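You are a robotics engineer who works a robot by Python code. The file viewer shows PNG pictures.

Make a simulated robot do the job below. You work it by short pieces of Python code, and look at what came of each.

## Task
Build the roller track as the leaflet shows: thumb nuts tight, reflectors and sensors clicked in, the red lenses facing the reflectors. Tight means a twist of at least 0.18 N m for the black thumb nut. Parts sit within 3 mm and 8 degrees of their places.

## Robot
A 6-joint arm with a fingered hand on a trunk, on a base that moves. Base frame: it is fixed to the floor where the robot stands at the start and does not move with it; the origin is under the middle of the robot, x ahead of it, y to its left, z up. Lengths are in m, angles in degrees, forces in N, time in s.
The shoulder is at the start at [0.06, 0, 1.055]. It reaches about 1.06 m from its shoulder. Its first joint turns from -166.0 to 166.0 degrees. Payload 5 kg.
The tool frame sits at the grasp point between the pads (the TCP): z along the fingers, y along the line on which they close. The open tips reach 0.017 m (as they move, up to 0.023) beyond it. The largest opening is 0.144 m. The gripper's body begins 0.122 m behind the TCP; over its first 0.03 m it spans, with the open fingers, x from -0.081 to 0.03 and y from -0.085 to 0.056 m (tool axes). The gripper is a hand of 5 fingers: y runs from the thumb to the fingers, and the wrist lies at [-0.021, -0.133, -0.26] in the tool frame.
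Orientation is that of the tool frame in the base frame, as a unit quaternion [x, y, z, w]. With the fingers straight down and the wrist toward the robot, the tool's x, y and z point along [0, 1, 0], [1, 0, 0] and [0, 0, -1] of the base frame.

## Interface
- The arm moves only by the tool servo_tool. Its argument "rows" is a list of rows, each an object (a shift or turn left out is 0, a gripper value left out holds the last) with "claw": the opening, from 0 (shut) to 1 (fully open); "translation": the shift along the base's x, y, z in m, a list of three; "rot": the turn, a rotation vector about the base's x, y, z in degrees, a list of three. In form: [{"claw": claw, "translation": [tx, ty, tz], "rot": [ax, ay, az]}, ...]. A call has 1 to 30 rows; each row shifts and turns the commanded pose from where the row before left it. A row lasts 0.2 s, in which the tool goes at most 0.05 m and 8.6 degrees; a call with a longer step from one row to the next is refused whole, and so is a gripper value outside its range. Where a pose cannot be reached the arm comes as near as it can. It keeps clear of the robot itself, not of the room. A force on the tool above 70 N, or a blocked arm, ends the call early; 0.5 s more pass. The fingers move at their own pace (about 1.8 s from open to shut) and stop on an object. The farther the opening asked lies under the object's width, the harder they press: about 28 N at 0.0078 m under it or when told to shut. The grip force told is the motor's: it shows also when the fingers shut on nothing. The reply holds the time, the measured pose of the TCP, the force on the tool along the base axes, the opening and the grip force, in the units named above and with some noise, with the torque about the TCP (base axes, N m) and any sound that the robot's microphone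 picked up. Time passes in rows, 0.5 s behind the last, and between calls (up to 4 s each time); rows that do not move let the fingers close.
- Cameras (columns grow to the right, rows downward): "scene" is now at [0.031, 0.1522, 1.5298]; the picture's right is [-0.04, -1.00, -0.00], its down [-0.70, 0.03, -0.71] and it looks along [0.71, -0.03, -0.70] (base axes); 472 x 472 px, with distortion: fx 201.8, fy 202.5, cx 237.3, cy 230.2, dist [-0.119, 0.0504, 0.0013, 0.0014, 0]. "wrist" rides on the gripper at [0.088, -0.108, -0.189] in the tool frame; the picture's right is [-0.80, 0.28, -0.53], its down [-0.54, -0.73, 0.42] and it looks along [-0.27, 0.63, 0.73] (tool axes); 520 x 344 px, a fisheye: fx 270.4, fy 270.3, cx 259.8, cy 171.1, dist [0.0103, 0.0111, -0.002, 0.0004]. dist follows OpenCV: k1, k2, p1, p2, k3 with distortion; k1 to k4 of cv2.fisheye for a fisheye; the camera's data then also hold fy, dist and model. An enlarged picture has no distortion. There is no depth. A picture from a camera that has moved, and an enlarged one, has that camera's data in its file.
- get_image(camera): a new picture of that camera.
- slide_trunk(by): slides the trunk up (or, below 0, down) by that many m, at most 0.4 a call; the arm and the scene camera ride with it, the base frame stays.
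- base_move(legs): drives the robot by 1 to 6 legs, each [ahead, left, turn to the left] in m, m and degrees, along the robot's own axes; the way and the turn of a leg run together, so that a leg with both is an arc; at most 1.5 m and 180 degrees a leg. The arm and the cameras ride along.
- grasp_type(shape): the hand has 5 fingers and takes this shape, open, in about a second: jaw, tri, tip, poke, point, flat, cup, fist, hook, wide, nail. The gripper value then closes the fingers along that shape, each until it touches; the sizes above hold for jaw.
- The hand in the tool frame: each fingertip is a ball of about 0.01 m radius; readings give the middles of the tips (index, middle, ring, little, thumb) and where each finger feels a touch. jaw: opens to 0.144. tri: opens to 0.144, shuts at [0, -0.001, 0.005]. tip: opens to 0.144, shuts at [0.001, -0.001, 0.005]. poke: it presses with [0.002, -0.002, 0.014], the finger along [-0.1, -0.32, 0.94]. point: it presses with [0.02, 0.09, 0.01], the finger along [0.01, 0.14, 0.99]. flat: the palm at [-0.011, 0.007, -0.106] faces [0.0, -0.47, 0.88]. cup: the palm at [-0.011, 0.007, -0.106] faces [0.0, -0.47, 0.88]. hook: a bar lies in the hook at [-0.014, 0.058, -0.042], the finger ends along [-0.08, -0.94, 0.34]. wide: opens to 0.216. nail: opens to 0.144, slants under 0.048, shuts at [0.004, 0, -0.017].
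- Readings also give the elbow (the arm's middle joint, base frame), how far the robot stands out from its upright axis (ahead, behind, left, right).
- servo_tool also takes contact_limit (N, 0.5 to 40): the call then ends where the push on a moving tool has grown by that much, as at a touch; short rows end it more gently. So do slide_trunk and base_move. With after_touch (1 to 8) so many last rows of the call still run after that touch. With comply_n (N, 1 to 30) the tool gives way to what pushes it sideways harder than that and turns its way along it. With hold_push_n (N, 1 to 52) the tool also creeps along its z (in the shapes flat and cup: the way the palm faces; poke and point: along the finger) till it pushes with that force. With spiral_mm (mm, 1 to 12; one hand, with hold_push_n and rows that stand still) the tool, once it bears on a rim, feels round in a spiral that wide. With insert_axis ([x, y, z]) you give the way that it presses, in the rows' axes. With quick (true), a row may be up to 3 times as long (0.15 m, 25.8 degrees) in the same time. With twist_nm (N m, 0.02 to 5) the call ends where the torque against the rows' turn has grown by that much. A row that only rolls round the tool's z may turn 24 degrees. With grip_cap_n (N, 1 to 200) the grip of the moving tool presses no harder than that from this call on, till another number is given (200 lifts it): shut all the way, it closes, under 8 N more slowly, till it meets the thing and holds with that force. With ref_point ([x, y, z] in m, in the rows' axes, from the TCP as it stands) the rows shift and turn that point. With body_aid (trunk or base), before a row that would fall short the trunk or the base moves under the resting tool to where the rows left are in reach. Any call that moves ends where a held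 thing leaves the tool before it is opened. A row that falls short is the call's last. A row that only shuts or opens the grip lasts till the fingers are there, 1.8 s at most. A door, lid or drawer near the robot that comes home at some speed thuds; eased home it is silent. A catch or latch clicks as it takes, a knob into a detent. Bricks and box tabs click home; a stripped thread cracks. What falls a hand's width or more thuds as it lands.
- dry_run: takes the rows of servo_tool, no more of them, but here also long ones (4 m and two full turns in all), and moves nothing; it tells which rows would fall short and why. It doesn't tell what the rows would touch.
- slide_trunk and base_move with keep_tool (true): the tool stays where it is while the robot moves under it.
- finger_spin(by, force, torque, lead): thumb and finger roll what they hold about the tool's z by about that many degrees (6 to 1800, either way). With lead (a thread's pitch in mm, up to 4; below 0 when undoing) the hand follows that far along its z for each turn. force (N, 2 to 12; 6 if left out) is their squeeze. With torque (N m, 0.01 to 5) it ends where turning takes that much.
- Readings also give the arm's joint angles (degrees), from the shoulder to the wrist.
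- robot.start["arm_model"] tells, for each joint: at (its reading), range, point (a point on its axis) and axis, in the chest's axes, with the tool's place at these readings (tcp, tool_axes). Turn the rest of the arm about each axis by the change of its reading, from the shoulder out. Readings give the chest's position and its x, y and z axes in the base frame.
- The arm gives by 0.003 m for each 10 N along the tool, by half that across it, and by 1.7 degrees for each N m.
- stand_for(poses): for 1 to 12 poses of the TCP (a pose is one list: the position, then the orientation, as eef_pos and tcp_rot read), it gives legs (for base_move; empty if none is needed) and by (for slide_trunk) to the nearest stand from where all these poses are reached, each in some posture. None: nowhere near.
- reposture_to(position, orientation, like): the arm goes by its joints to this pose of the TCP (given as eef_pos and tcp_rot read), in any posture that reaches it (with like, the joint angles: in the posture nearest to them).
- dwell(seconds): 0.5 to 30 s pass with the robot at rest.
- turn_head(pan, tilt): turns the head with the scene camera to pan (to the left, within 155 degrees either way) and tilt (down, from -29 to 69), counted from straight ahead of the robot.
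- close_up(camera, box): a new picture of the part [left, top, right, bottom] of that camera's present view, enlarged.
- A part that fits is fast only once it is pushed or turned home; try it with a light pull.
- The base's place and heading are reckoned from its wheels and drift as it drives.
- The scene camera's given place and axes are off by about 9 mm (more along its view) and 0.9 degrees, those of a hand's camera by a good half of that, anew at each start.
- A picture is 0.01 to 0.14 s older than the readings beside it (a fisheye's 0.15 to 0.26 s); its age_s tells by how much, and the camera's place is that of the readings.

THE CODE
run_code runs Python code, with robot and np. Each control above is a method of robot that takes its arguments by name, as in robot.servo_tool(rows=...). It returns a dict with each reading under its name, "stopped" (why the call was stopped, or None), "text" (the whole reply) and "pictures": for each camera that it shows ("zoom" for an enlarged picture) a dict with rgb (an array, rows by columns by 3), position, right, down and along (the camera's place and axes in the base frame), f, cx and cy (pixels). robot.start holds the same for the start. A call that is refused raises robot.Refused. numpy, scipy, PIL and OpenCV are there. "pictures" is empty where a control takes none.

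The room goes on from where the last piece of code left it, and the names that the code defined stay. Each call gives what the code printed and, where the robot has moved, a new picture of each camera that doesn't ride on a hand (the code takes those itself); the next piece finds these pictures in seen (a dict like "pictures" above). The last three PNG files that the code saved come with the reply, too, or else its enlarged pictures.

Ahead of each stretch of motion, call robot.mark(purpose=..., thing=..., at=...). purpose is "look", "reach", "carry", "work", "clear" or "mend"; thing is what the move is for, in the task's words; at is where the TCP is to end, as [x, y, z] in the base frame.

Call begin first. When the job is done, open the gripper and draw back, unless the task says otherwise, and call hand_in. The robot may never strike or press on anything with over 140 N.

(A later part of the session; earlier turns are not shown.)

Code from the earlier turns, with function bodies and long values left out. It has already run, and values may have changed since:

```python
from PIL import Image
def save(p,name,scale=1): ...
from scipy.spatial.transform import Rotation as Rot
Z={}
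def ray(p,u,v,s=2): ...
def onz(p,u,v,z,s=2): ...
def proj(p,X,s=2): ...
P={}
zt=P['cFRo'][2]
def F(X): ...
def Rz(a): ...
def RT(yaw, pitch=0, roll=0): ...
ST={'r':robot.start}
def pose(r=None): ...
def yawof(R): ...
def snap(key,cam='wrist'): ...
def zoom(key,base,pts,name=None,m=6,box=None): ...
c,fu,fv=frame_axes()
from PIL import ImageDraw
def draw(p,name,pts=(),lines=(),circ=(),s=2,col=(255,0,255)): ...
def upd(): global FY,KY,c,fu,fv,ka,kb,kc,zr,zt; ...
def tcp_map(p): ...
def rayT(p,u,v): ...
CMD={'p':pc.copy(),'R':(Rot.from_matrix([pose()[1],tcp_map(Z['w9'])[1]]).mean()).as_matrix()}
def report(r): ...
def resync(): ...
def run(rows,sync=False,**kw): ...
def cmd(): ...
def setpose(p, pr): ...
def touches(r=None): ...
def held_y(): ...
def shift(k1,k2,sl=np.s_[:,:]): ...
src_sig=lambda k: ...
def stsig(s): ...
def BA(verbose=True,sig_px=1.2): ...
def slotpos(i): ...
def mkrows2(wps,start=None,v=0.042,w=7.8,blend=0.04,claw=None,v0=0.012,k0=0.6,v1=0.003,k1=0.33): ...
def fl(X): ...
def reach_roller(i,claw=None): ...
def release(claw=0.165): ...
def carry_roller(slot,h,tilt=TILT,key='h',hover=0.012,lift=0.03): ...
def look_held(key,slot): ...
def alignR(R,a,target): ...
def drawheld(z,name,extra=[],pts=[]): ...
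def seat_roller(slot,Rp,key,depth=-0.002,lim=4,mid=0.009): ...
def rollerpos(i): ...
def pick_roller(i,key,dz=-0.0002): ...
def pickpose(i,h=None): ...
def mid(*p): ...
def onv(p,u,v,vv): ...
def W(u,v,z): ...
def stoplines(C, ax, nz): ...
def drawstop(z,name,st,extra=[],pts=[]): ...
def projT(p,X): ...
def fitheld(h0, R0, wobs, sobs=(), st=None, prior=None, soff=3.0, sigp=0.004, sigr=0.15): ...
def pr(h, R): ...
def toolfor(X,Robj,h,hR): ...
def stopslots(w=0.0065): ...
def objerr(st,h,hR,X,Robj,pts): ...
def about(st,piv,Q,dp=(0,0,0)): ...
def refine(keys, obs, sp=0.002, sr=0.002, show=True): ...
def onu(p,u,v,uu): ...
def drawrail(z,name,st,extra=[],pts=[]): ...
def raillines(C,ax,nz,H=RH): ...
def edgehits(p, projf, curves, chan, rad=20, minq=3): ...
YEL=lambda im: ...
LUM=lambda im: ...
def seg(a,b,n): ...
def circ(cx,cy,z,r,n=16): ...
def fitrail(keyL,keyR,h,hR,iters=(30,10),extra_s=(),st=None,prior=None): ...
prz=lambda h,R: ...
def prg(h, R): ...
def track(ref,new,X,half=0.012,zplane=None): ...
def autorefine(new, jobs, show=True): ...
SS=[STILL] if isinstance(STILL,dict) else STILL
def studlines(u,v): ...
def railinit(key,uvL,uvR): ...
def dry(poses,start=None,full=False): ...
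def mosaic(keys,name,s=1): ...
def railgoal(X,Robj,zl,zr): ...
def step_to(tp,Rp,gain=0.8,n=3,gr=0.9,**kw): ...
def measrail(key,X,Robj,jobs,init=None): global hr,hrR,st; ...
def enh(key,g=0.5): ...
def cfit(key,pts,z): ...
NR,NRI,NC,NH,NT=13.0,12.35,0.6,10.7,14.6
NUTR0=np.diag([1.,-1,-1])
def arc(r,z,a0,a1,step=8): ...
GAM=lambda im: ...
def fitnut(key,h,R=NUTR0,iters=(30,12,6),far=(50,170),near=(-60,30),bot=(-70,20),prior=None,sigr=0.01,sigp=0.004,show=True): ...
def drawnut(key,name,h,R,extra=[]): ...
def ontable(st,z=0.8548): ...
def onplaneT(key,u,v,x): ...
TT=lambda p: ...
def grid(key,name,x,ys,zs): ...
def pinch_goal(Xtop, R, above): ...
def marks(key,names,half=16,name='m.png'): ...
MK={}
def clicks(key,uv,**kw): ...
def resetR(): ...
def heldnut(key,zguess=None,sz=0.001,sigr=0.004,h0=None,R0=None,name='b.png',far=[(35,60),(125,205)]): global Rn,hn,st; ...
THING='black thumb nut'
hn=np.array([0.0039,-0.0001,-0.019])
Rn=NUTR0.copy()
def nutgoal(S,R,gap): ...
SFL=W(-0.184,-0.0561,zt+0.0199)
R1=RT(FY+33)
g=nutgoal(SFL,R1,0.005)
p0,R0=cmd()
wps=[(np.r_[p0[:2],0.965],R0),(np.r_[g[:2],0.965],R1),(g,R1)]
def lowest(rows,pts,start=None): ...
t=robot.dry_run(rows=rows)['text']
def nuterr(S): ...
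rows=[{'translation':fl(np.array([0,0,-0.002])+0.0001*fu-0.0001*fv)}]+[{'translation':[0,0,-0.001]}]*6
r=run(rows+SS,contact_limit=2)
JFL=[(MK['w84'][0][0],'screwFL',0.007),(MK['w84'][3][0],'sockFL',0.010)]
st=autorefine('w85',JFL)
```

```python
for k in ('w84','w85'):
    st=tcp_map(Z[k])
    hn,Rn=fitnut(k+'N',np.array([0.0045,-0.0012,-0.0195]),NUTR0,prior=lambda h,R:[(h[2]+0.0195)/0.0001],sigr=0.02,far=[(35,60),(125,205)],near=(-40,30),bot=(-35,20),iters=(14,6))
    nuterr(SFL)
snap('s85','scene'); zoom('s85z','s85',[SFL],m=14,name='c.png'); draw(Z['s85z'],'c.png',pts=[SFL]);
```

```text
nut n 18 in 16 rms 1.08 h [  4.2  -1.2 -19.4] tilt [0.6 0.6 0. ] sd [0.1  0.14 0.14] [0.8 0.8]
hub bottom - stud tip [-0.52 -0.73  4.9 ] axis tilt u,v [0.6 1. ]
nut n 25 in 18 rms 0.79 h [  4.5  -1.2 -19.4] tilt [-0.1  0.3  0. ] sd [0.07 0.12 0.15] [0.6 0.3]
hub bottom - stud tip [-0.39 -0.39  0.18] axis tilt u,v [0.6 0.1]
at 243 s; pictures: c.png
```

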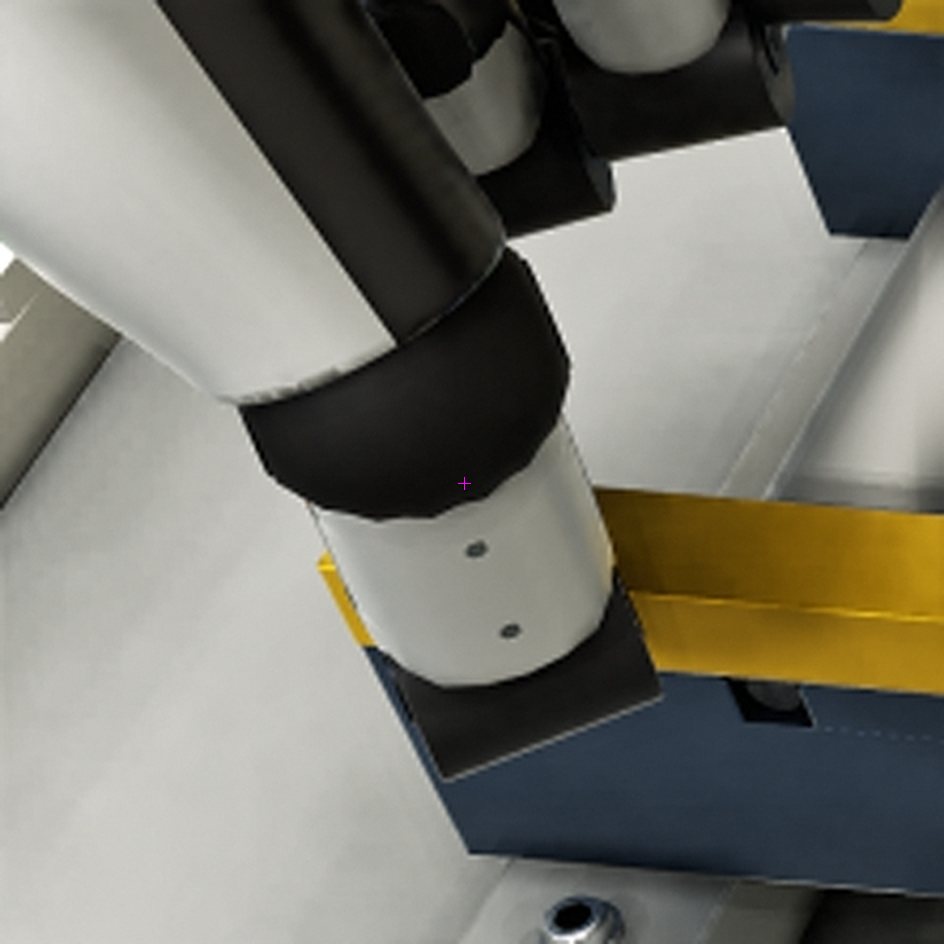

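```python
robot.mark(purpose='work',thing=THING,at=fl(CMD['p']+[0,0,-0.006]))
r=run([{'translation':[0,0,-0.0006]}])
r=robot.finger_spin(by=360,force=6,torque=0.12,lead=1.0); ST['r']=r; print(r['text'])
snap('w86'); zoom('w86N','w86',None,box=[238,198,298,258]); st=autorefine('w86',JFL)
def onstud(key,S,name='b.png'):
    global hn,Rn
    h0=st[1].T@(S+[0,0,0.012]-st[0])
    R0=Rot.from_rotvec(np.r_[Rot.from_matrix(st[1].T@RT(yawof(st[1]))).as_rotvec()[:2],0]).as_matrix()@NUTR0
    hn,Rn=fitnut(key,h0,R0,prior=lambda h,R:list(((st[0]+st[1]@h)-S)[:2]/0.0002),sigr=0.02,sigp=0.01,far=[(35,60),(125,205)],near=(-40,30),bot=(-35,20),iters=(45,20,6))
    if name: drawnut(key,name,hn,Rn)
    print('nut top over frame',F(st[0]+st[1]@hn)); return F(st[0]+st[1]@hn)
onstud('w86N',SFL);
```

```text
t 243.9 p [0.5678 0.3357 0.9156] yaw 25.3 err [ 1.  -1.   0.2] [0.22 0.13 0.02] F [1.6, 1.6, 0.0] T [0.03, 0.04, -0.02] w 0.0192 g 2.7 ['touch: [[0.0029, 0.0117, -0.0144], -, -, -, [0.0039, -0.0124, -0.0162]]']
t: 266.3
eef_pos: [0.5663, 0.3359, 0.9136]
tcp_rot: [0.535, 0.845, 0.001, -0.002]
contact_force: [-0.1, 0.4, -0.2]
torque: [0.01, 0.04, -0.01]
grip_width: 0.0242
grasp_force: 0.1
shape: nail
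fingertips: [[0.0115, 0.0243, -0.0149], [-0.0118, -0.0039, -0.0666], [-0.0349, -0.0091, -0.0777], [-0.0524, -0.0113, -0.0867], [-0.0044, -0.0257, -0.0168]]
joint angles: [-46.2, 10.1, 0.0, 101.0, -32.7, 41.6, 25.1]
elbow: [0.1825, -0.0322, 1.2858]
trunk travel left (down, up): [-0.354, 0.236]
robot x, y, heading: [0.0568, -0.1064, 0.7]
stands out: [0.589, 0.319, 0.497, 0.319]
chest position: [0.0557, -0.1059, 0.9438]
chest axes: [[0.9999, 0.0115, -0.0006], [-0.0115, 0.9999, -0.0014], [0.0006, 0.0015, 1.0]]
head pan, tilt: [-2.1, 44.7]
fingers rolled: 358.0
strokes: 11
adj [ 0.03 -0.04 -0.05] [ 1.7 -0.2 -1.1] res [ 0.6 -0.2 -0.5  0.2]
nut n 22 in 21 rms 0.87 h [  4.2   0.6 -17.5] tilt [ 0.7 -0.5 -0. ] sd [0.2  0.32 0.46] [0.8 0.3]
nut top over frame [-184.0967  -54.7045   31.2383]
at 266 s; pictures: scene, b.png
```

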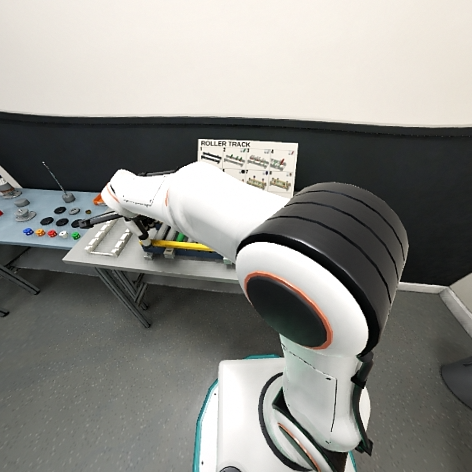

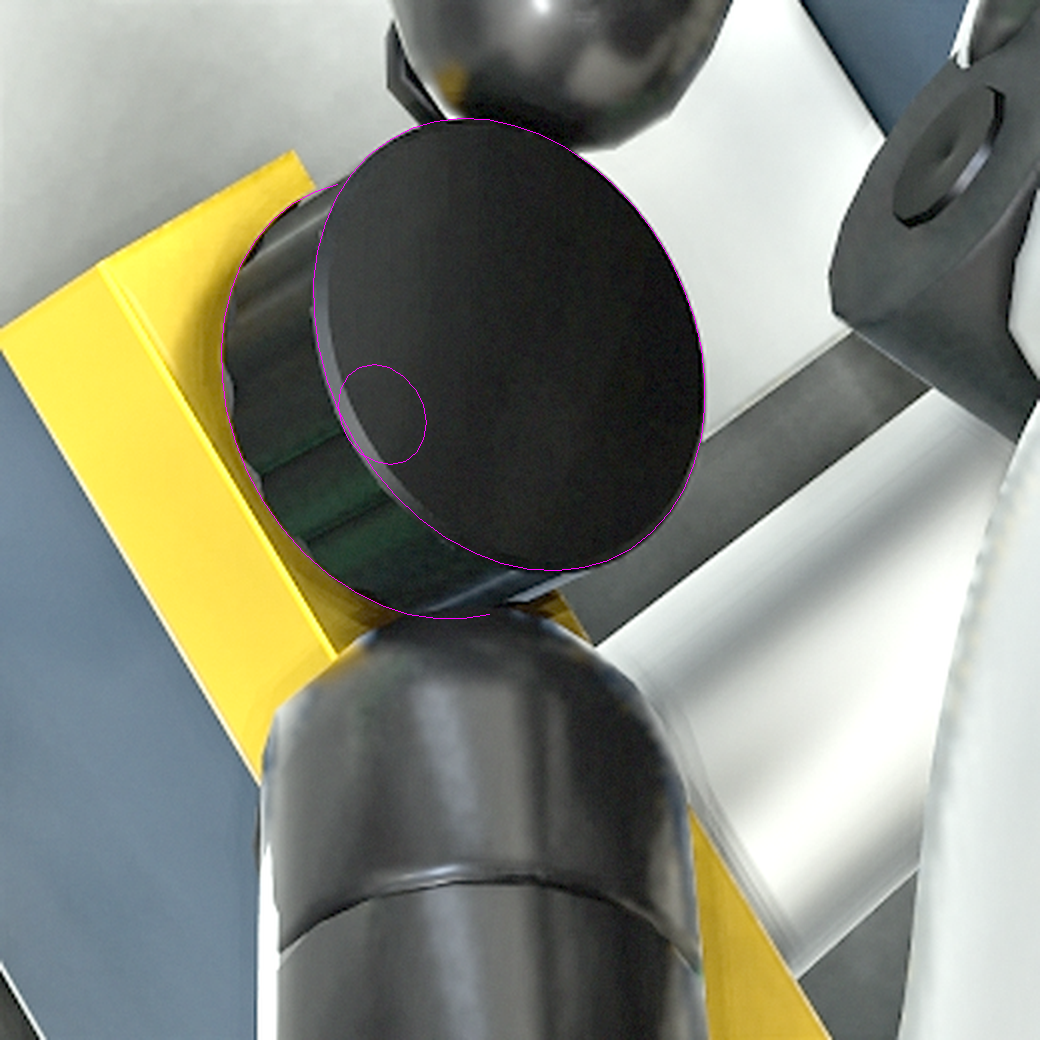

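```python
import io,contextlib
for nr in (12.8,12.9,13.0):
    NR=nr; out=[]
    for k in ('w85','w86'):
        st=tcp_map(Z[k]); h0=st[1].T@(SFL+[0,0,0.013]-st[0])
        h,R=fitnut(k+'N',h0,NUTR0,prior=lambda h,R:list(((st[0]+st[1]@h)-SFL)[:2]/0.00005),sigr=0.01,sigp=0.01,far=[(35,60),(125,205)],near=(-40,30),bot=(-35,20),iters=(45,20,6))
        out.append(F(st[0]+st[1]@h))
    print(nr,np.round(out,2))
```

```text
nut n 24 in 23 rms 0.63 h [  4.5  -0.9 -19.2] tilt [-0.2 -0.9  0. ] sd [0.04 0.05 0.09] [0.5 0.3]
nut n 20 in 19 rms 1.09 h [  5.1  -0.5 -19.4] tilt [ 0.2 -0.3  0. ] sd [0.05 0.05 0.13] [0.5 0.5]
12.8 [[-184.45  -56.16   34.43]
 [-184.2   -56.13   33.07]]
nut n 19 in 18 rms 0.91 h [  4.4  -0.9 -19.1] tilt [ 0.1 -0.2  0. ] sd [0.05 0.05 0.13] [0.5 0.4]
nut n 20 in 17 rms 0.97 h [  5.   -0.5 -19.2] tilt [0.1 0.  0. ] sd [0.06 0.05 0.13] [0.5 0.5]
12.9 [[-184.31  -56.13   34.4 ]
 [-184.08  -56.09   32.92]]
nut n 23 in 20 rms 1.21 h [  4.3  -0.9 -19. ] tilt [-0.1  0.1  0. ] sd [0.05 0.05 0.09] [0.4 0.3]
nut n 23 in 19 rms 0.82 h [  4.9  -0.6 -19. ] tilt [-0.1  0.1  0. ] sd [0.04 0.05 0.09] [0.4 0.3]
13.0 [[-184.22  -56.11   34.23]
 [-184.04  -56.08   32.74]]
at 266 s; pictures: none, as the robot has not moved
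```

```python
NR=12.85
resync(); st=tcp_map(Z['w86'])
d=st[1]@np.array([0.001,0,0.0013])
r=run([{'translation':fl(d)}])
def spin(by,**kw):
    r=robot.finger_spin(by=by,**kw); ST['r']=r
    print([l for l in r['text'].split('\n') if l.split(':')[0] not in ('joint angles','elbow','trunk travel left (down, up)','robot x, y, heading','stands out','chest position','chest axes','head pan, tilt','shape','fingertips')]); return r
def nutheight(key,S,jobs,name='b.png'):
    global st,hn,Rn
    snap(key); zoom(key+'N',key,None,box=[238,198,298,258]); st=autorefine(key,jobs,show=False) if jobs else tcp_map(Z[key])
    h0=st[1].T@(S-st[0]); h0[2]=-0.0205; h0=st[1].T@(np.r_[S[:2],(st[0]+st[1]@h0)[2]]-st[0])
    hn,Rn=fitnut(key+'N',h0,NUTR0,prior=lambda h,R:list(((st[0]+st[1]@h)-S)[:2]/0.00005),sigr=0.01,sigp=0.01,far=[(35,60),(125,205)],near=(-40,30),bot=(-35,20),iters=(45,20,6))
    if name: drawnut(key+'N',name,hn,Rn)
    e=F(st[0]+st[1]@hn); print('nut top',np.round(e,2)); return e[2]
r=spin(1800,force=6,torque=0.26,lead=1.0)
nutheight('w87',SFL,JFL);
```

```text
t 266.9 p [0.5667 0.3368 0.9121] yaw 25.3 err [ 0.6 -0.5 -1.2] [0.22 0.13 0.02] F [-0.7, 0.0, -0.1] T [-0.02, -0.03, 0.03] w 0.0307 g 0.0 []
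['t: 345.7', 'eef_pos: [0.5687, 0.3397, 0.9107]', 'tcp_rot: [0.386, 0.922, 0.002, 0.006]', 'contact_force: [0.1, 0.2, -0.2]', 'torque: [-0.06, 0.03, -0.01]', 'grip_width: 0.0418', 'grasp_force: 0.2', 'fingers rolled: 987.0', 'strokes: 26', 'stopped: the twist at the wrist rose to the torque asked for']
out sockFL
nut n 23 in 23 rms 0.98 h [  3.6  -1.8 -18.6] tilt [ 1.1 -0.4  0. ] sd [0.05 0.06 0.11] [0.9 0.3]
nut top [-185.08  -56.25   29.66]
at 346 s; pictures: scene, b.png
```

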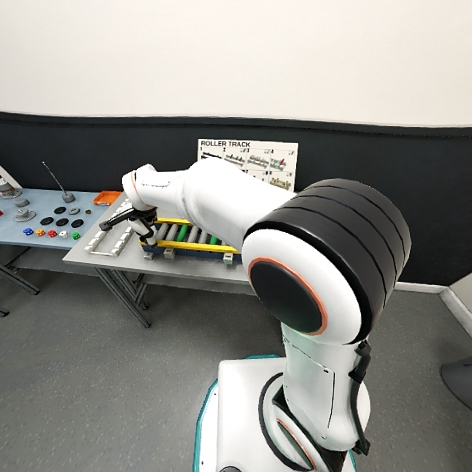

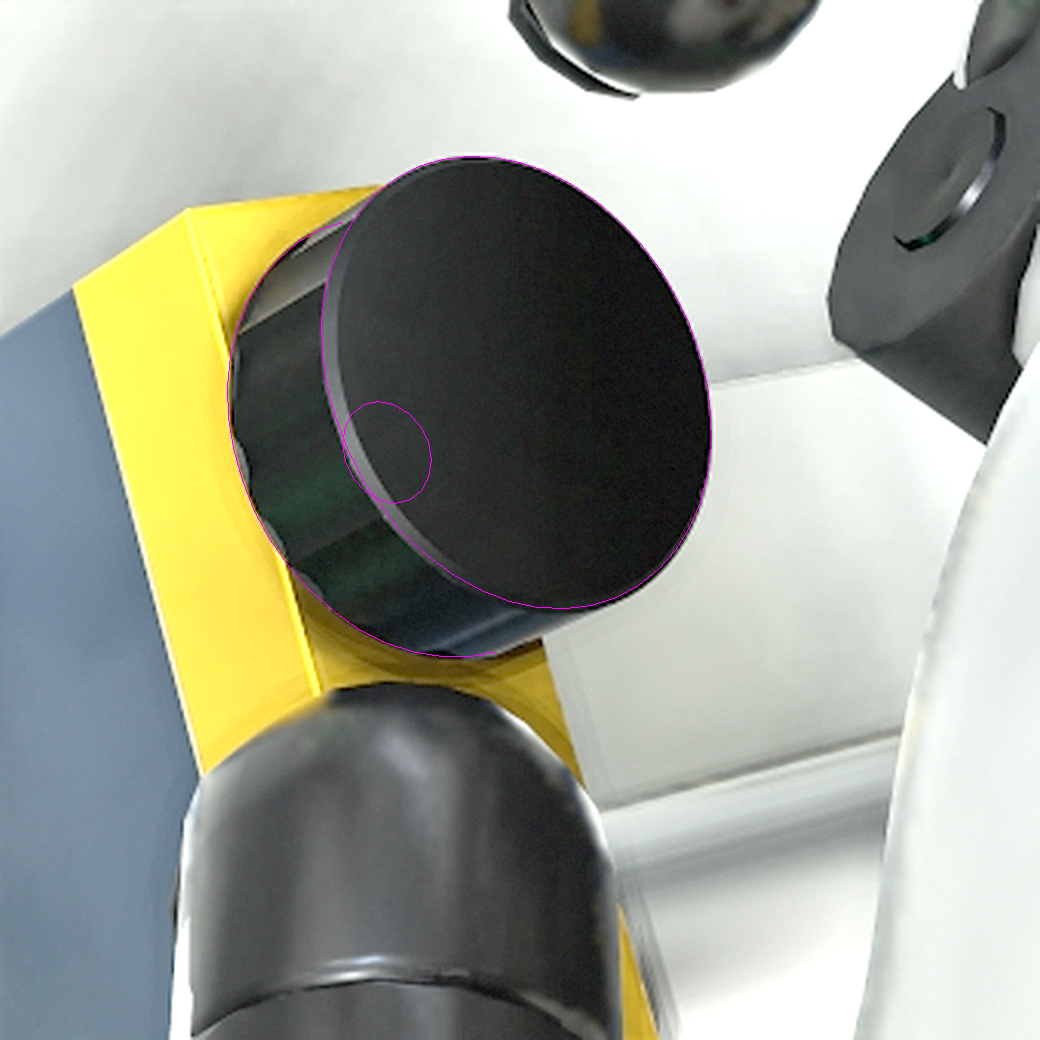

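```python
marks('w87',['screwFL','cFLo','kFRo','kFLo']); save(Z['w87'],'a.png',2)
snap('s87','scene'); zoom('s87z','s87',[SFL],m=14); draw(Z['s87z'],'c.png',pts=[SFL]);
```

```text
0 screwFL [267.6 257.1]
1 cFLo [262.5 258. ]
2 kFRo [270.8 268.7]
3 kFLo [269.7 276.9]
at 346 s; pictures: m.png, a.png, c.png
```

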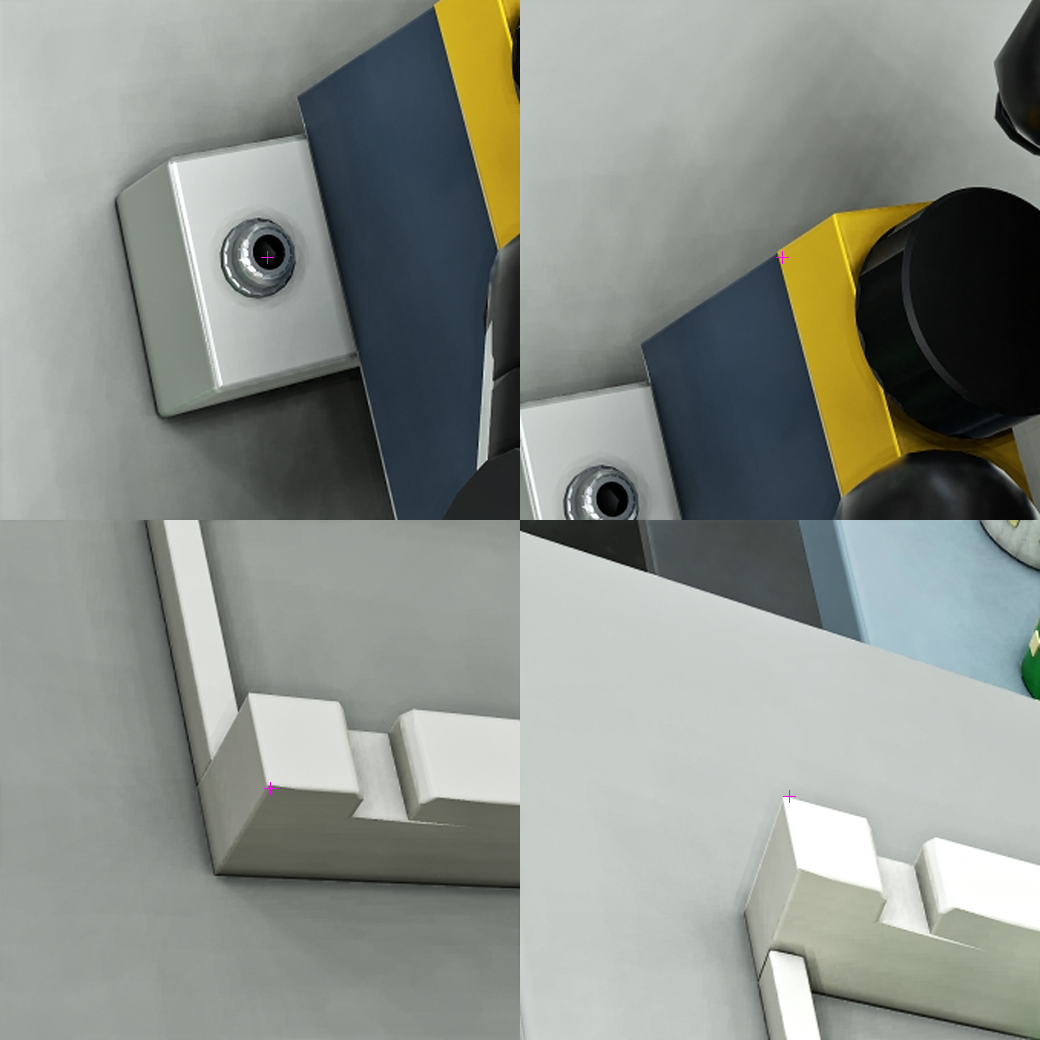

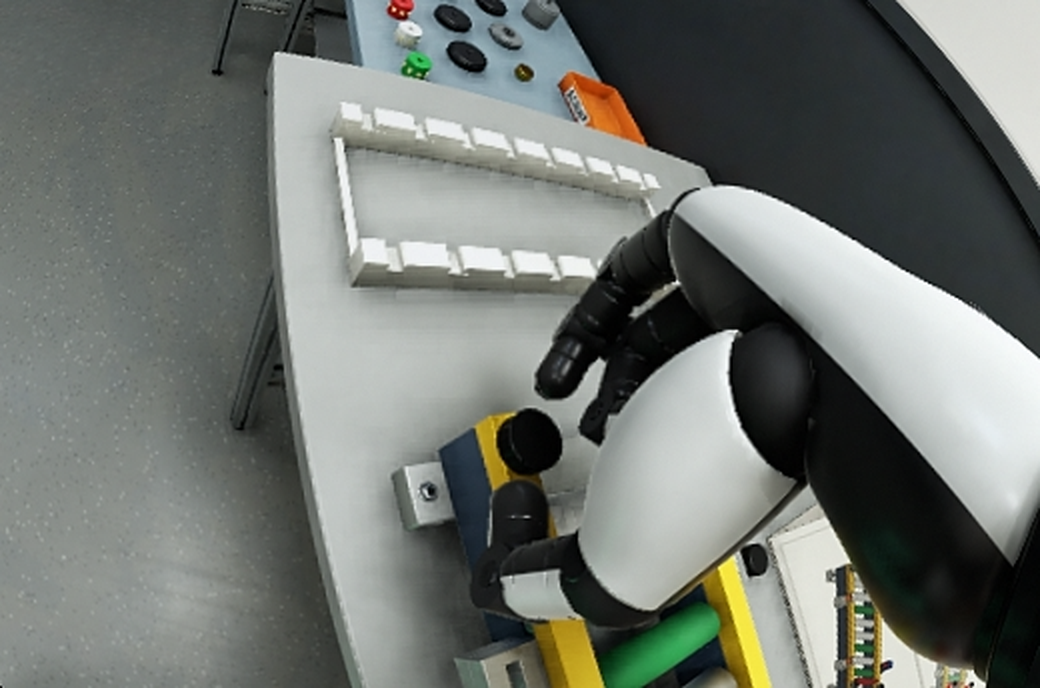

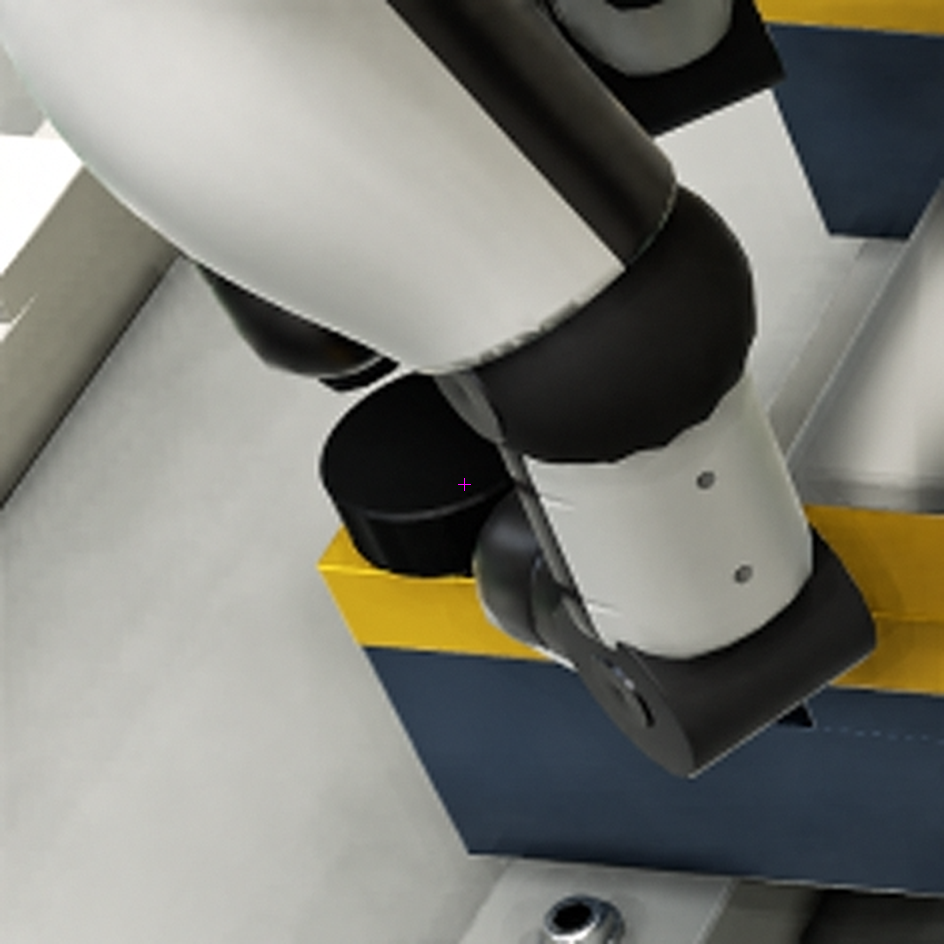

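```python
st=clicks('w87',[(269,252),(778,253),(269,786),(785,798)])
for sg in (0.00005,0.0003):
    h,R=fitnut('w87N',hn,NUTR0,prior=lambda h,R:list(((st[0]+st[1]@h)-SFL)[:2]/sg),sigr=0.01,sigp=0.01,far=[(35,220)],near=(-90,30),bot=(-100,20),iters=(20,6))
    print(F(st[0]+st[1]@h))
print(proj(Z['s87z'],P['cFLo']),proj(Z['s87z'],P['screwFL']),proj(Z['s87z'],W(-0.2,-0.0641,zt+0.014)))
off=np.array([362,645])-proj(Z['s87z'],P['cFLo']); print(off)
def nutlines(S,ztop): return [np.array([np.r_[S[:2],zt+(ztop+dz)/1000]+NR/1000*(np.cos(t)*fu+np.sin(t)*fv) for t in np.linspace(0,2*np.pi,50)]) for dz in (-NC,-NH)]
p=enh('s87z',0.6); im=Image.fromarray(p['rgb']).resize((944,944),Image.LANCZOS); dr=ImageDraw.Draw(im)
for z,col in ((28.3,(255,0,255)),(30.0,(0,255,0))):
    for L in nutlines(SFL,z): dr.line([tuple(x+off) for x in proj(p,L)],fill=col)
im.crop((280,330,580,630)).resize((1000,1000),Image.LANCZOS).save('c.png')
```

```text
adj [ 0.1   0.12 -0.16] [ 1.  -0.6  1.4] res [-3.9 -0.8  4.1 -0.7 -1.3  2.5  1.  -0.9]
nut n 44 in 42 rms 1.17 h [  3.3  -1.8 -18.1] tilt [-0.4  0.2  0. ] sd [0.05 0.06 0.09] [0.2 0.3]
[-184.0509  -56.1355   29.7455]
nut n 39 in 39 rms 0.77 h [  3.8  -2.1 -19.1] tilt [1.7 0.2 0. ] sd [0.13 0.17 0.3 ] [0.5 0.4]
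[-184.0548  -56.7945   30.7785]
[363.3509 634.1899] [575.5445 909.9504] [321.2112 556.4269]
[-1.3509 10.8101]
at 346 s; pictures: c.png
```

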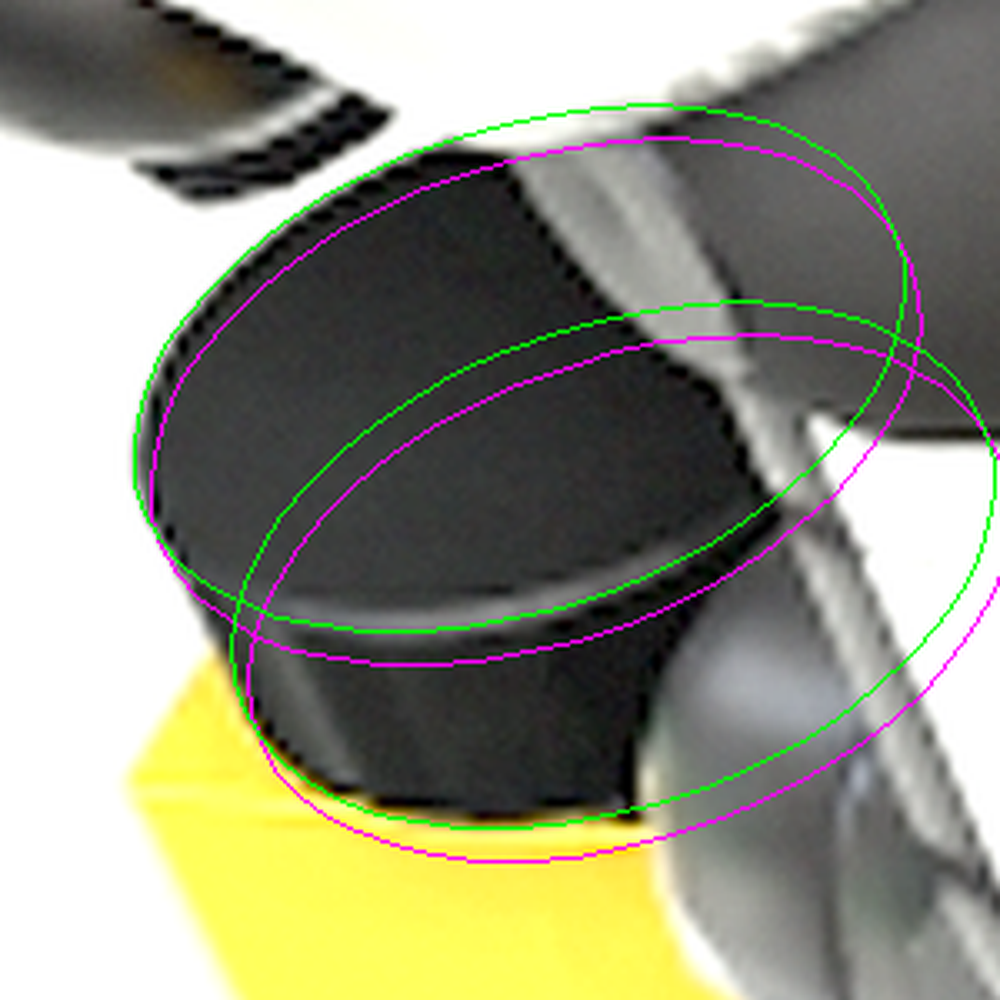

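```python
resetR()
h_=np.array([0.0034,-0.0019,-0.0183])
d=st[1]@(h_-np.array([0.0035,-0.0008,-0.0205]))
robot.mark(purpose='work',thing=THING,at=fl(CMD['p']+d))
r=run([{'translation':fl(d),'claw':0.0},{'claw':0.0},{'claw':0.0}],grip_cap_n=14); print(r['fingertips'])
snap('w88'); zoom('w88N','w88',None,box=[238,198,298,258]); save(enh('w88N',0.6),'a.png',2)
def twist(deg,n,lim):
    pv=CMD['R']@np.array([0.0035,-0.0008,0]); rows=[]; Q=Rz(-deg/n)
    for i in range(n):
        rows.append({'translation':fl(pv-Q@pv),'rot':[0,0,-deg/n]}); pv=Q@pv
    r=run(rows+SS*2,twist_nm=lim)
    if r['stopped']: CMD['R']=pose(r)[1]
    return r
r=twist(16,8,0.2); print(r['text'])
snap('w89'); zoom('w89N','w89',None,box=[238,198,298,258]); save(enh('w89N',0.6),'b.png',2)
```

```text
t 346.9 p [0.568  0.3376 0.9074] yaw 44.5 err [ 0.8  0.2 -1.1] [ 0.    0.   -0.11] F [1.4, 0.7, 0.1] T [0.03, -0.02, 0.01] w 0.0233 g 12.5 ['mean force: [0.49, 0.09, 0.28]', 'touch: [[0.0079, 0.016, -0.0048], -, -, -, [0.0026, -0.0137, -0.0185]]']
[[0.0029, 0.0215, -0.0156], [-0.0117, -0.0045, -0.0677], [-0.036, -0.0096, -0.0784], [-0.0511, -0.0109, -0.088], [0.0025, -0.023, -0.0182]]
t 349.8 p [0.5676 0.3379 0.9072] yaw 30.0 err [ 0.4 -0.  -1.3] [0.22 0.43 1.43] F [1.5, 1.0, -0.1] T [0.01, -0.03, 0.17] w 0.0186 g 14.4 ['touch: [[0.0034, 0.0111, -0.0164], -, -, -, [0.0029, -0.0139, -0.0168]]', 'stopped in row 8: the torque grew by the amount asked; the commanded pose is now the measured one']
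t: 349.8
eef_pos: [0.5676, 0.3379, 0.9072]
tcp_rot: [0.5, 0.866, 0.001, 0.002]
contact_force: [1.5, 1.0, -0.1]
torque: [0.01, -0.03, 0.17]
grip_width: 0.0186
grasp_force: 14.4
shape: nail
fingertips: [[0.0044, 0.0176, -0.0158], [-0.0124, -0.0033, -0.0833], [-0.0359, -0.0066, -0.0931], [-0.0534, -0.0079, -0.0997], [0.0013, -0.0231, -0.0179]]
touch: [[0.0034, 0.0111, -0.0164], -, -, -, [0.0029, -0.0139, -0.0168]]
joint angles: [-45.3, 10.3, 0.0, 101.6, -27.8, 38.5, 18.0]
elbow: [0.1838, -0.0334, 1.2888]
joints allow a turn about the tool's z of: [110.0, -120.0]
trunk travel left (down, up): [-0.354, 0.236]
robot x, y, heading: [0.0568, -0.1064, 0.7]
stands out: [0.591, 0.319, 0.494, 0.319]
chest position: [0.0559, -0.1059, 0.9438]
chest axes: [[0.9999, 0.0114, -0.0008], [-0.0114, 0.9999, -0.0015], [0.0008, 0.0015, 1.0]]
head pan, tilt: [-2.1, 44.7]
stopped in row 8: the torque grew by the amount asked; the commanded pose is now the measured one
at 350 s; pictures: scene, a.png, b.png
```

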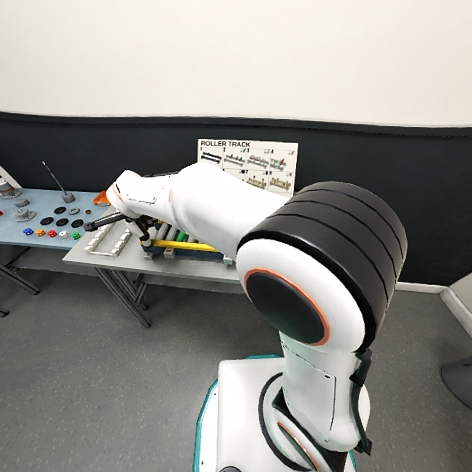

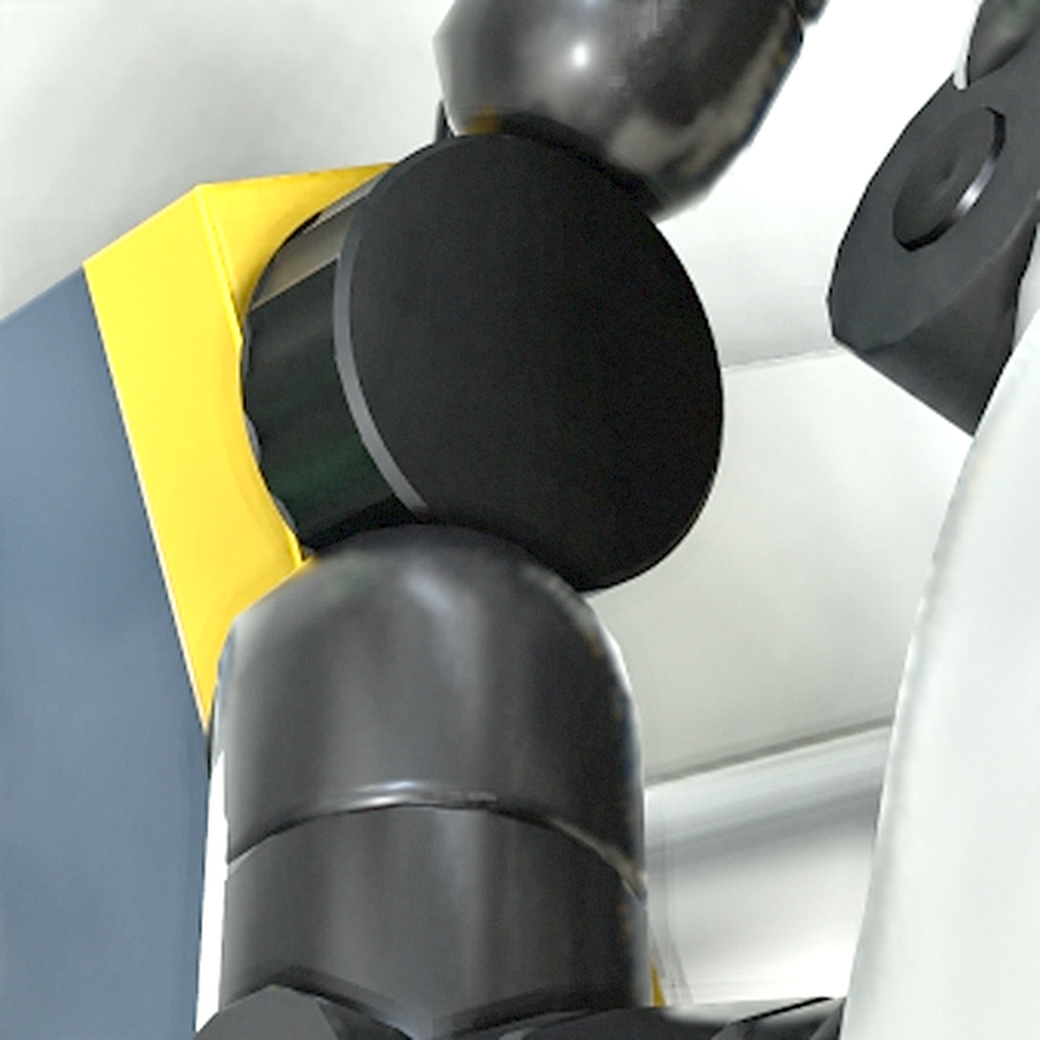

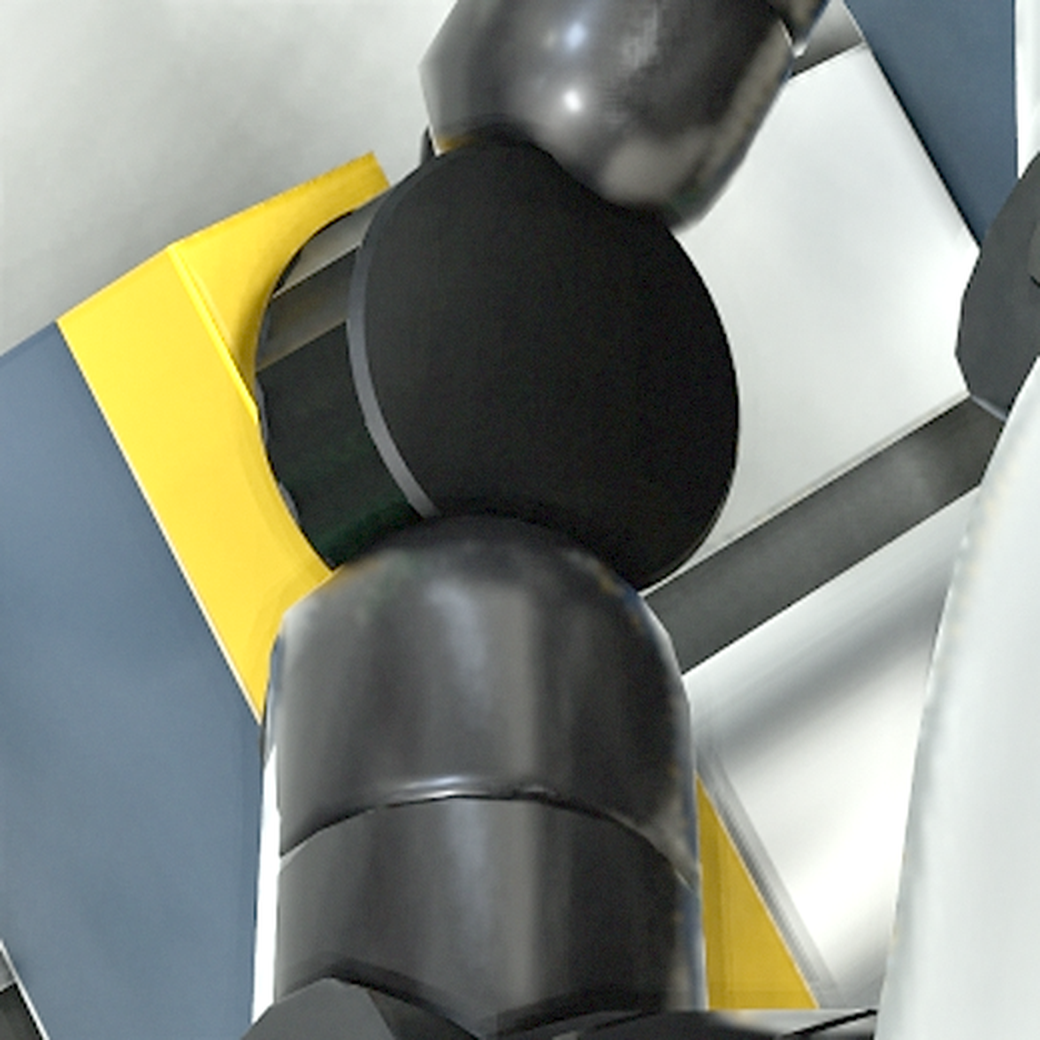

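```python
def fluteangle(key,u,v):
    s_=tcp_map(Z[key]); z0=s_[0][2]-(zt+0.0297)
    h,R=fitnut(key+'N',np.array([0.0035,-0.001,z0]),NUTR0,prior=lambda h,R:[(h[2]-z0)/0.0003],sigr=0.005,far=[(35,60),(125,205)],near=(-40,30),bot=(-35,20),iters=(30,14,6),show=False)
    o,d=rayT(Z[key+'N'],u,v); X=o+d*(h[2]+0.0006-o[2])/d[2]; w=s_[1]@(X-h); return np.degrees(np.arctan2(w[1],w[0])),np.linalg.norm(w)*1000
print(fluteangle('w88',335,262),fluteangle('w89',346,322),fluteangle('w89',356,248), fluteangle('w87',325,283))
```

```text
(np.float64(141.2833233735795), np.float64(13.019030171896471)) (np.float64(139.64033703918702), np.float64(12.928102256865058)) (np.float64(120.44413056247167), np.float64(13.03292702848551)) (np.float64(140.5534142175266), np.float64(12.988402802393411))
at 350 s; pictures: none, as the robot has not moved
```

```python
snap('s89','scene'); zoom('s89w','s89',None,box=[395,255,465,325],name='a.png')
resetR()
XB=P['nutB']
for th in (30,-50,-55,-65):
    R=RT(FY+th); g=pinch_goal(XB,R,0)
    print('B',th,dry([(cmd()[0]+[0,0,0.06],cmd()[1]),(g+[0,0,0.14],R),(g,R)])[:200])
for nm in 'CD':
  for th in (0,-20,-40,-60,-80):
    R=RT(FY+th); g=pinch_goal(P['nut'+nm],R,0)
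    print(nm,th,dry([(cmd()[0]+[0,0,0.06],cmd()[1]),(W(0.4,0.15,0.98),R),(g+[0,0,0.06],R),(g,R)])[:200])
```

```text
B 30 every row is in reach
B -50 every row is in reach
B -55 every row is in reach
B -65 would fall short: row 2, 3 (row 2: the arm is stretched; short by 0.02 m and 8.0 degrees; another posture of the arm reaches the last pose; with body_aid the robot looks for a place from which the row
C 0 every row is in reach
C -20 every row is in reach
C -40 every row is in reach
C -60 every row is in reach
C -80 every row is in reach
D 0 every row is in reach
D -20 every row is in reach
D -40 every row is in reach
D -60 every row is in reach
D -80 would fall short: row 3, 4 (row 3: the arm is stretched; short by 0.036 m and 0.0 degrees; the last pose is in reach with the trunk moved by 0.1 m; with body_aid the robot looks for a place from which
at 350 s; pictures: scene, a.png
```

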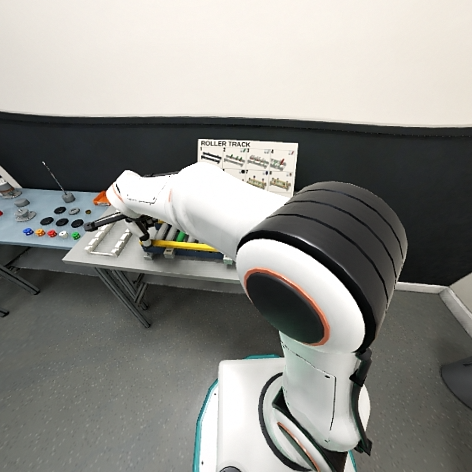

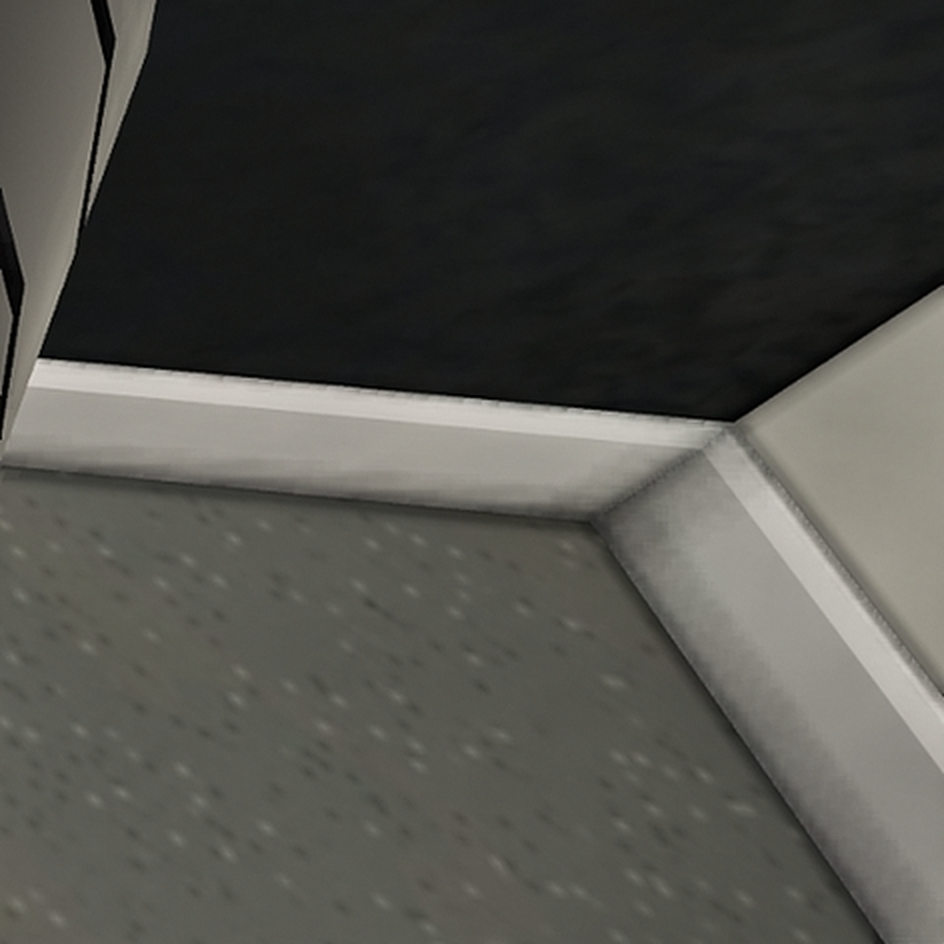

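```python
a_=onz(Z['s89w'],5,466,0.0); b_=onz(Z['s89w'],594,521,0.0); print(F(a_),F(b_))
# skirting height from its corner edge, then the wall plane from its top back edge
o,d=ray(Z['s89w'],704,450); t_=np.linalg.lstsq(d[:2,None],(b_-o)[:2],rcond=None)[0][0]; hsk=(o+d*t_)[2]; print('h',hsk)
print(F(onz(Z['s89w'],40,358,hsk)),F(onz(Z['s89w'],735,423,hsk)),F(onz(Z['s89w'],30,386,hsk)))
def caps(a,b,r,n=6): return [(np.array(a)+(np.array(b)-np.array(a))*t,r) for t in np.linspace(0,1,n)]
def handmodel(open_=0.036):
    e=(open_-0.039)/2*1000
    M=[]
    M+=caps((3,30+e,-16),(2,48+e,-37),10.5)+caps((2,48+e,-37),(4,68+e*.7,-70),12.5)+caps((4,68+e*.7,-70),(8,55,-115),13)
    M+=caps((3,-30-e,-17),(1,-63-e,-36),11)+caps((1,-63-e,-36),(1,-63-e,-36),16,1)+caps((1,-63-e,-36),(2,-62,-80),13)+caps((5,-58,-90),(10,-35,-130),22)
    for x,y,z in ((-12,0,0),(-36,-4,-9),(-56,-6,-18)):
        M+=caps((x,-5+y,-67+z),(x,3+y,-47+z),12)+caps((x,3+y,-47+z),(x-6*(x<-40)-2,34+y,-56+z),12)+caps((x-6*(x<-40)-2,34+y,-56+z),(x-8*(x<-40),40+y,-105+z*.3),12)
    for x in (15,-10,-40,-66):
        M+=caps((x,41,-122),(x,-20,-175),15)+caps((x,-70,-135),(x,-70,-184),15,3)
    M+=caps((88,-108,-195),(88,-108,-195),24,1)+caps((88,-108,-200),(20,-120,-230),12)
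    M+=caps((-21,-60,-190),(-21,-133,-260),52)
    return np.array([m[0] for m in M])/1000,np.array([m[1] for m in M])/1000
def boxd(Q,lo,hi): 
    d=np.maximum(np.maximum(np.array(lo)-Q,Q-np.array(hi)),0); return np.linalg.norm(d,axis=1)
BOXES={'railB':((-200,48,-40),(200,64,14)),'railF':((-200,-64,-40),(200,-48,14)),'stop':((159,-44,-20),(165,44,28)),'tray':((276,39,-60),(403,170,-48.5)),
 'sockBL':((-105,64,-22),(-75,94,0.3)),'sockBR':((95,64,-22),(125,94,0.3)),'sockFL':((-105,-94,-22),(-75,-64,0.3)),'sockFR':((95,-94,-22),(125,-64,0.3)),'rollers':((-163,-44,-19),(143,44,7.3)),
 'senL':((304,92,-50),(326,108,-1.5)),'senR':((354,92,-50),(376,108,-1.5)),'refL':((303,51,-50),(327,63,-1.5)),'refR':((353,51,-50),(377,63,-1.5)),'nutFL':((-197,-69,14),(-171,-43,30))}
WALLV=445
def clear(p,R,open_=0.036,top=4,skip=(),model=None):
    C,rad=model or handmodel(open_); Q=np.array([F(p+R@q) for q in C]); out={}
    for k,(lo,hi) in BOXES.items():
        if k not in skip: out[k]=(boxd(Q,lo,hi)-rad*1000).min()
    e=np.array([153.,256.6]); L=np.linalg.norm(e); e/=L; q=Q[:,1:]-[221,-52.7]; Q2=np.c_[Q[:,0],q@e,q@np.array([e[1],-e[0]])]
    out['leaflet']=(boxd(Q2,(-76,-5,0),(343,L,6))-rad*1000).min(); out['wall']=(WALLV-Q[:,1]-rad*1000).min()
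    return [(k,round(float(v),1)) for k,v in sorted(out.items(),key=lambda kv:kv[1])[:top]]
for th in (20,25,30,35,-45,-50,-55):
    R=RT(FY+th); print('B',th,clear(pinch_goal(XB,R,0),R))
for nm in 'CD':
  for th in (20,10,0,-10,-20,-30,-40,-50,-60):
    R=RT(FY+th); print(nm,th,clear(pinch_goal(P['nut'+nm],R,0),R,top=2))
```

```text
[1365.2291  424.8064 -900.4571] [1699.7048  425.9995 -900.4571]
h 0.08493734127529651
[1348.272   446.4366 -815.5198] [1729.542   446.2122 -815.5198] [1333.3064  426.1328 -815.5198]
B 20 [('leaflet', 0.1), ('sockBL', 22.8), ('railB', 39.3), ('rollers', 60.1)]
B 25 [('leaflet', 3.7), ('sockBL', 26.6), ('railB', 41.0), ('rollers', 61.9)]
B 30 [('leaflet', 4.5), ('sockBL', 30.8), ('railB', 43.2), ('rollers', 64.0)]
B 35 [('leaflet', 1.4), ('sockBL', 35.3), ('railB', 45.7), ('rollers', 66.5)]
B -45 [('leaflet', 7.0), ('sockBL', 26.3), ('railB', 41.9), ('rollers', 56.5)]
B -50 [('leaflet', 9.6), ('sockBL', 30.7), ('railB', 42.1), ('rollers', 56.7)]
B -55 [('leaflet', 12.4), ('sockBL', 35.0), ('railB', 42.4), ('rollers', 57.3)]
C 20 [('leaflet', 12.9), ('wall', 53.2)]
C 10 [('leaflet', 13.3), ('wall', 51.6)]
C 0 [('leaflet', 12.7), ('wall', 50.4)]
C -10 [('leaflet', 6.5), ('wall', 51.2)]
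C -20 [('leaflet', -2.6), ('wall', 54.1)]
C -30 [('leaflet', -12.2), ('wall', 58.9)]
C -40 [('leaflet', -20.3), ('wall', 65.4)]
C -50 [('leaflet', -18.9), ('wall', 73.5)]
C -60 [('leaflet', -24.0), ('wall', 83.0)]
D 20 [('wall', -3.4), ('leaflet', 38.3)]
D 10 [('wall', -5.0), ('leaflet', 35.1)]
D 0 [('wall', -6.2), ('leaflet', 26.4)]
D -10 [('wall', -5.4), ('leaflet', 14.6)]
D -20 [('wall', -2.5), ('leaflet', 1.8)]
D -30 [('leaflet', -16.6), ('wall', 2.2)]
D -40 [('leaflet', -17.7), ('wall', 8.8)]
D -50 [('leaflet', -27.1), ('wall', 16.9)]
D -60 [('leaflet', -37.8), ('wall', 26.4)]
at 350 s; pictures: none, as the robot has not moved
```

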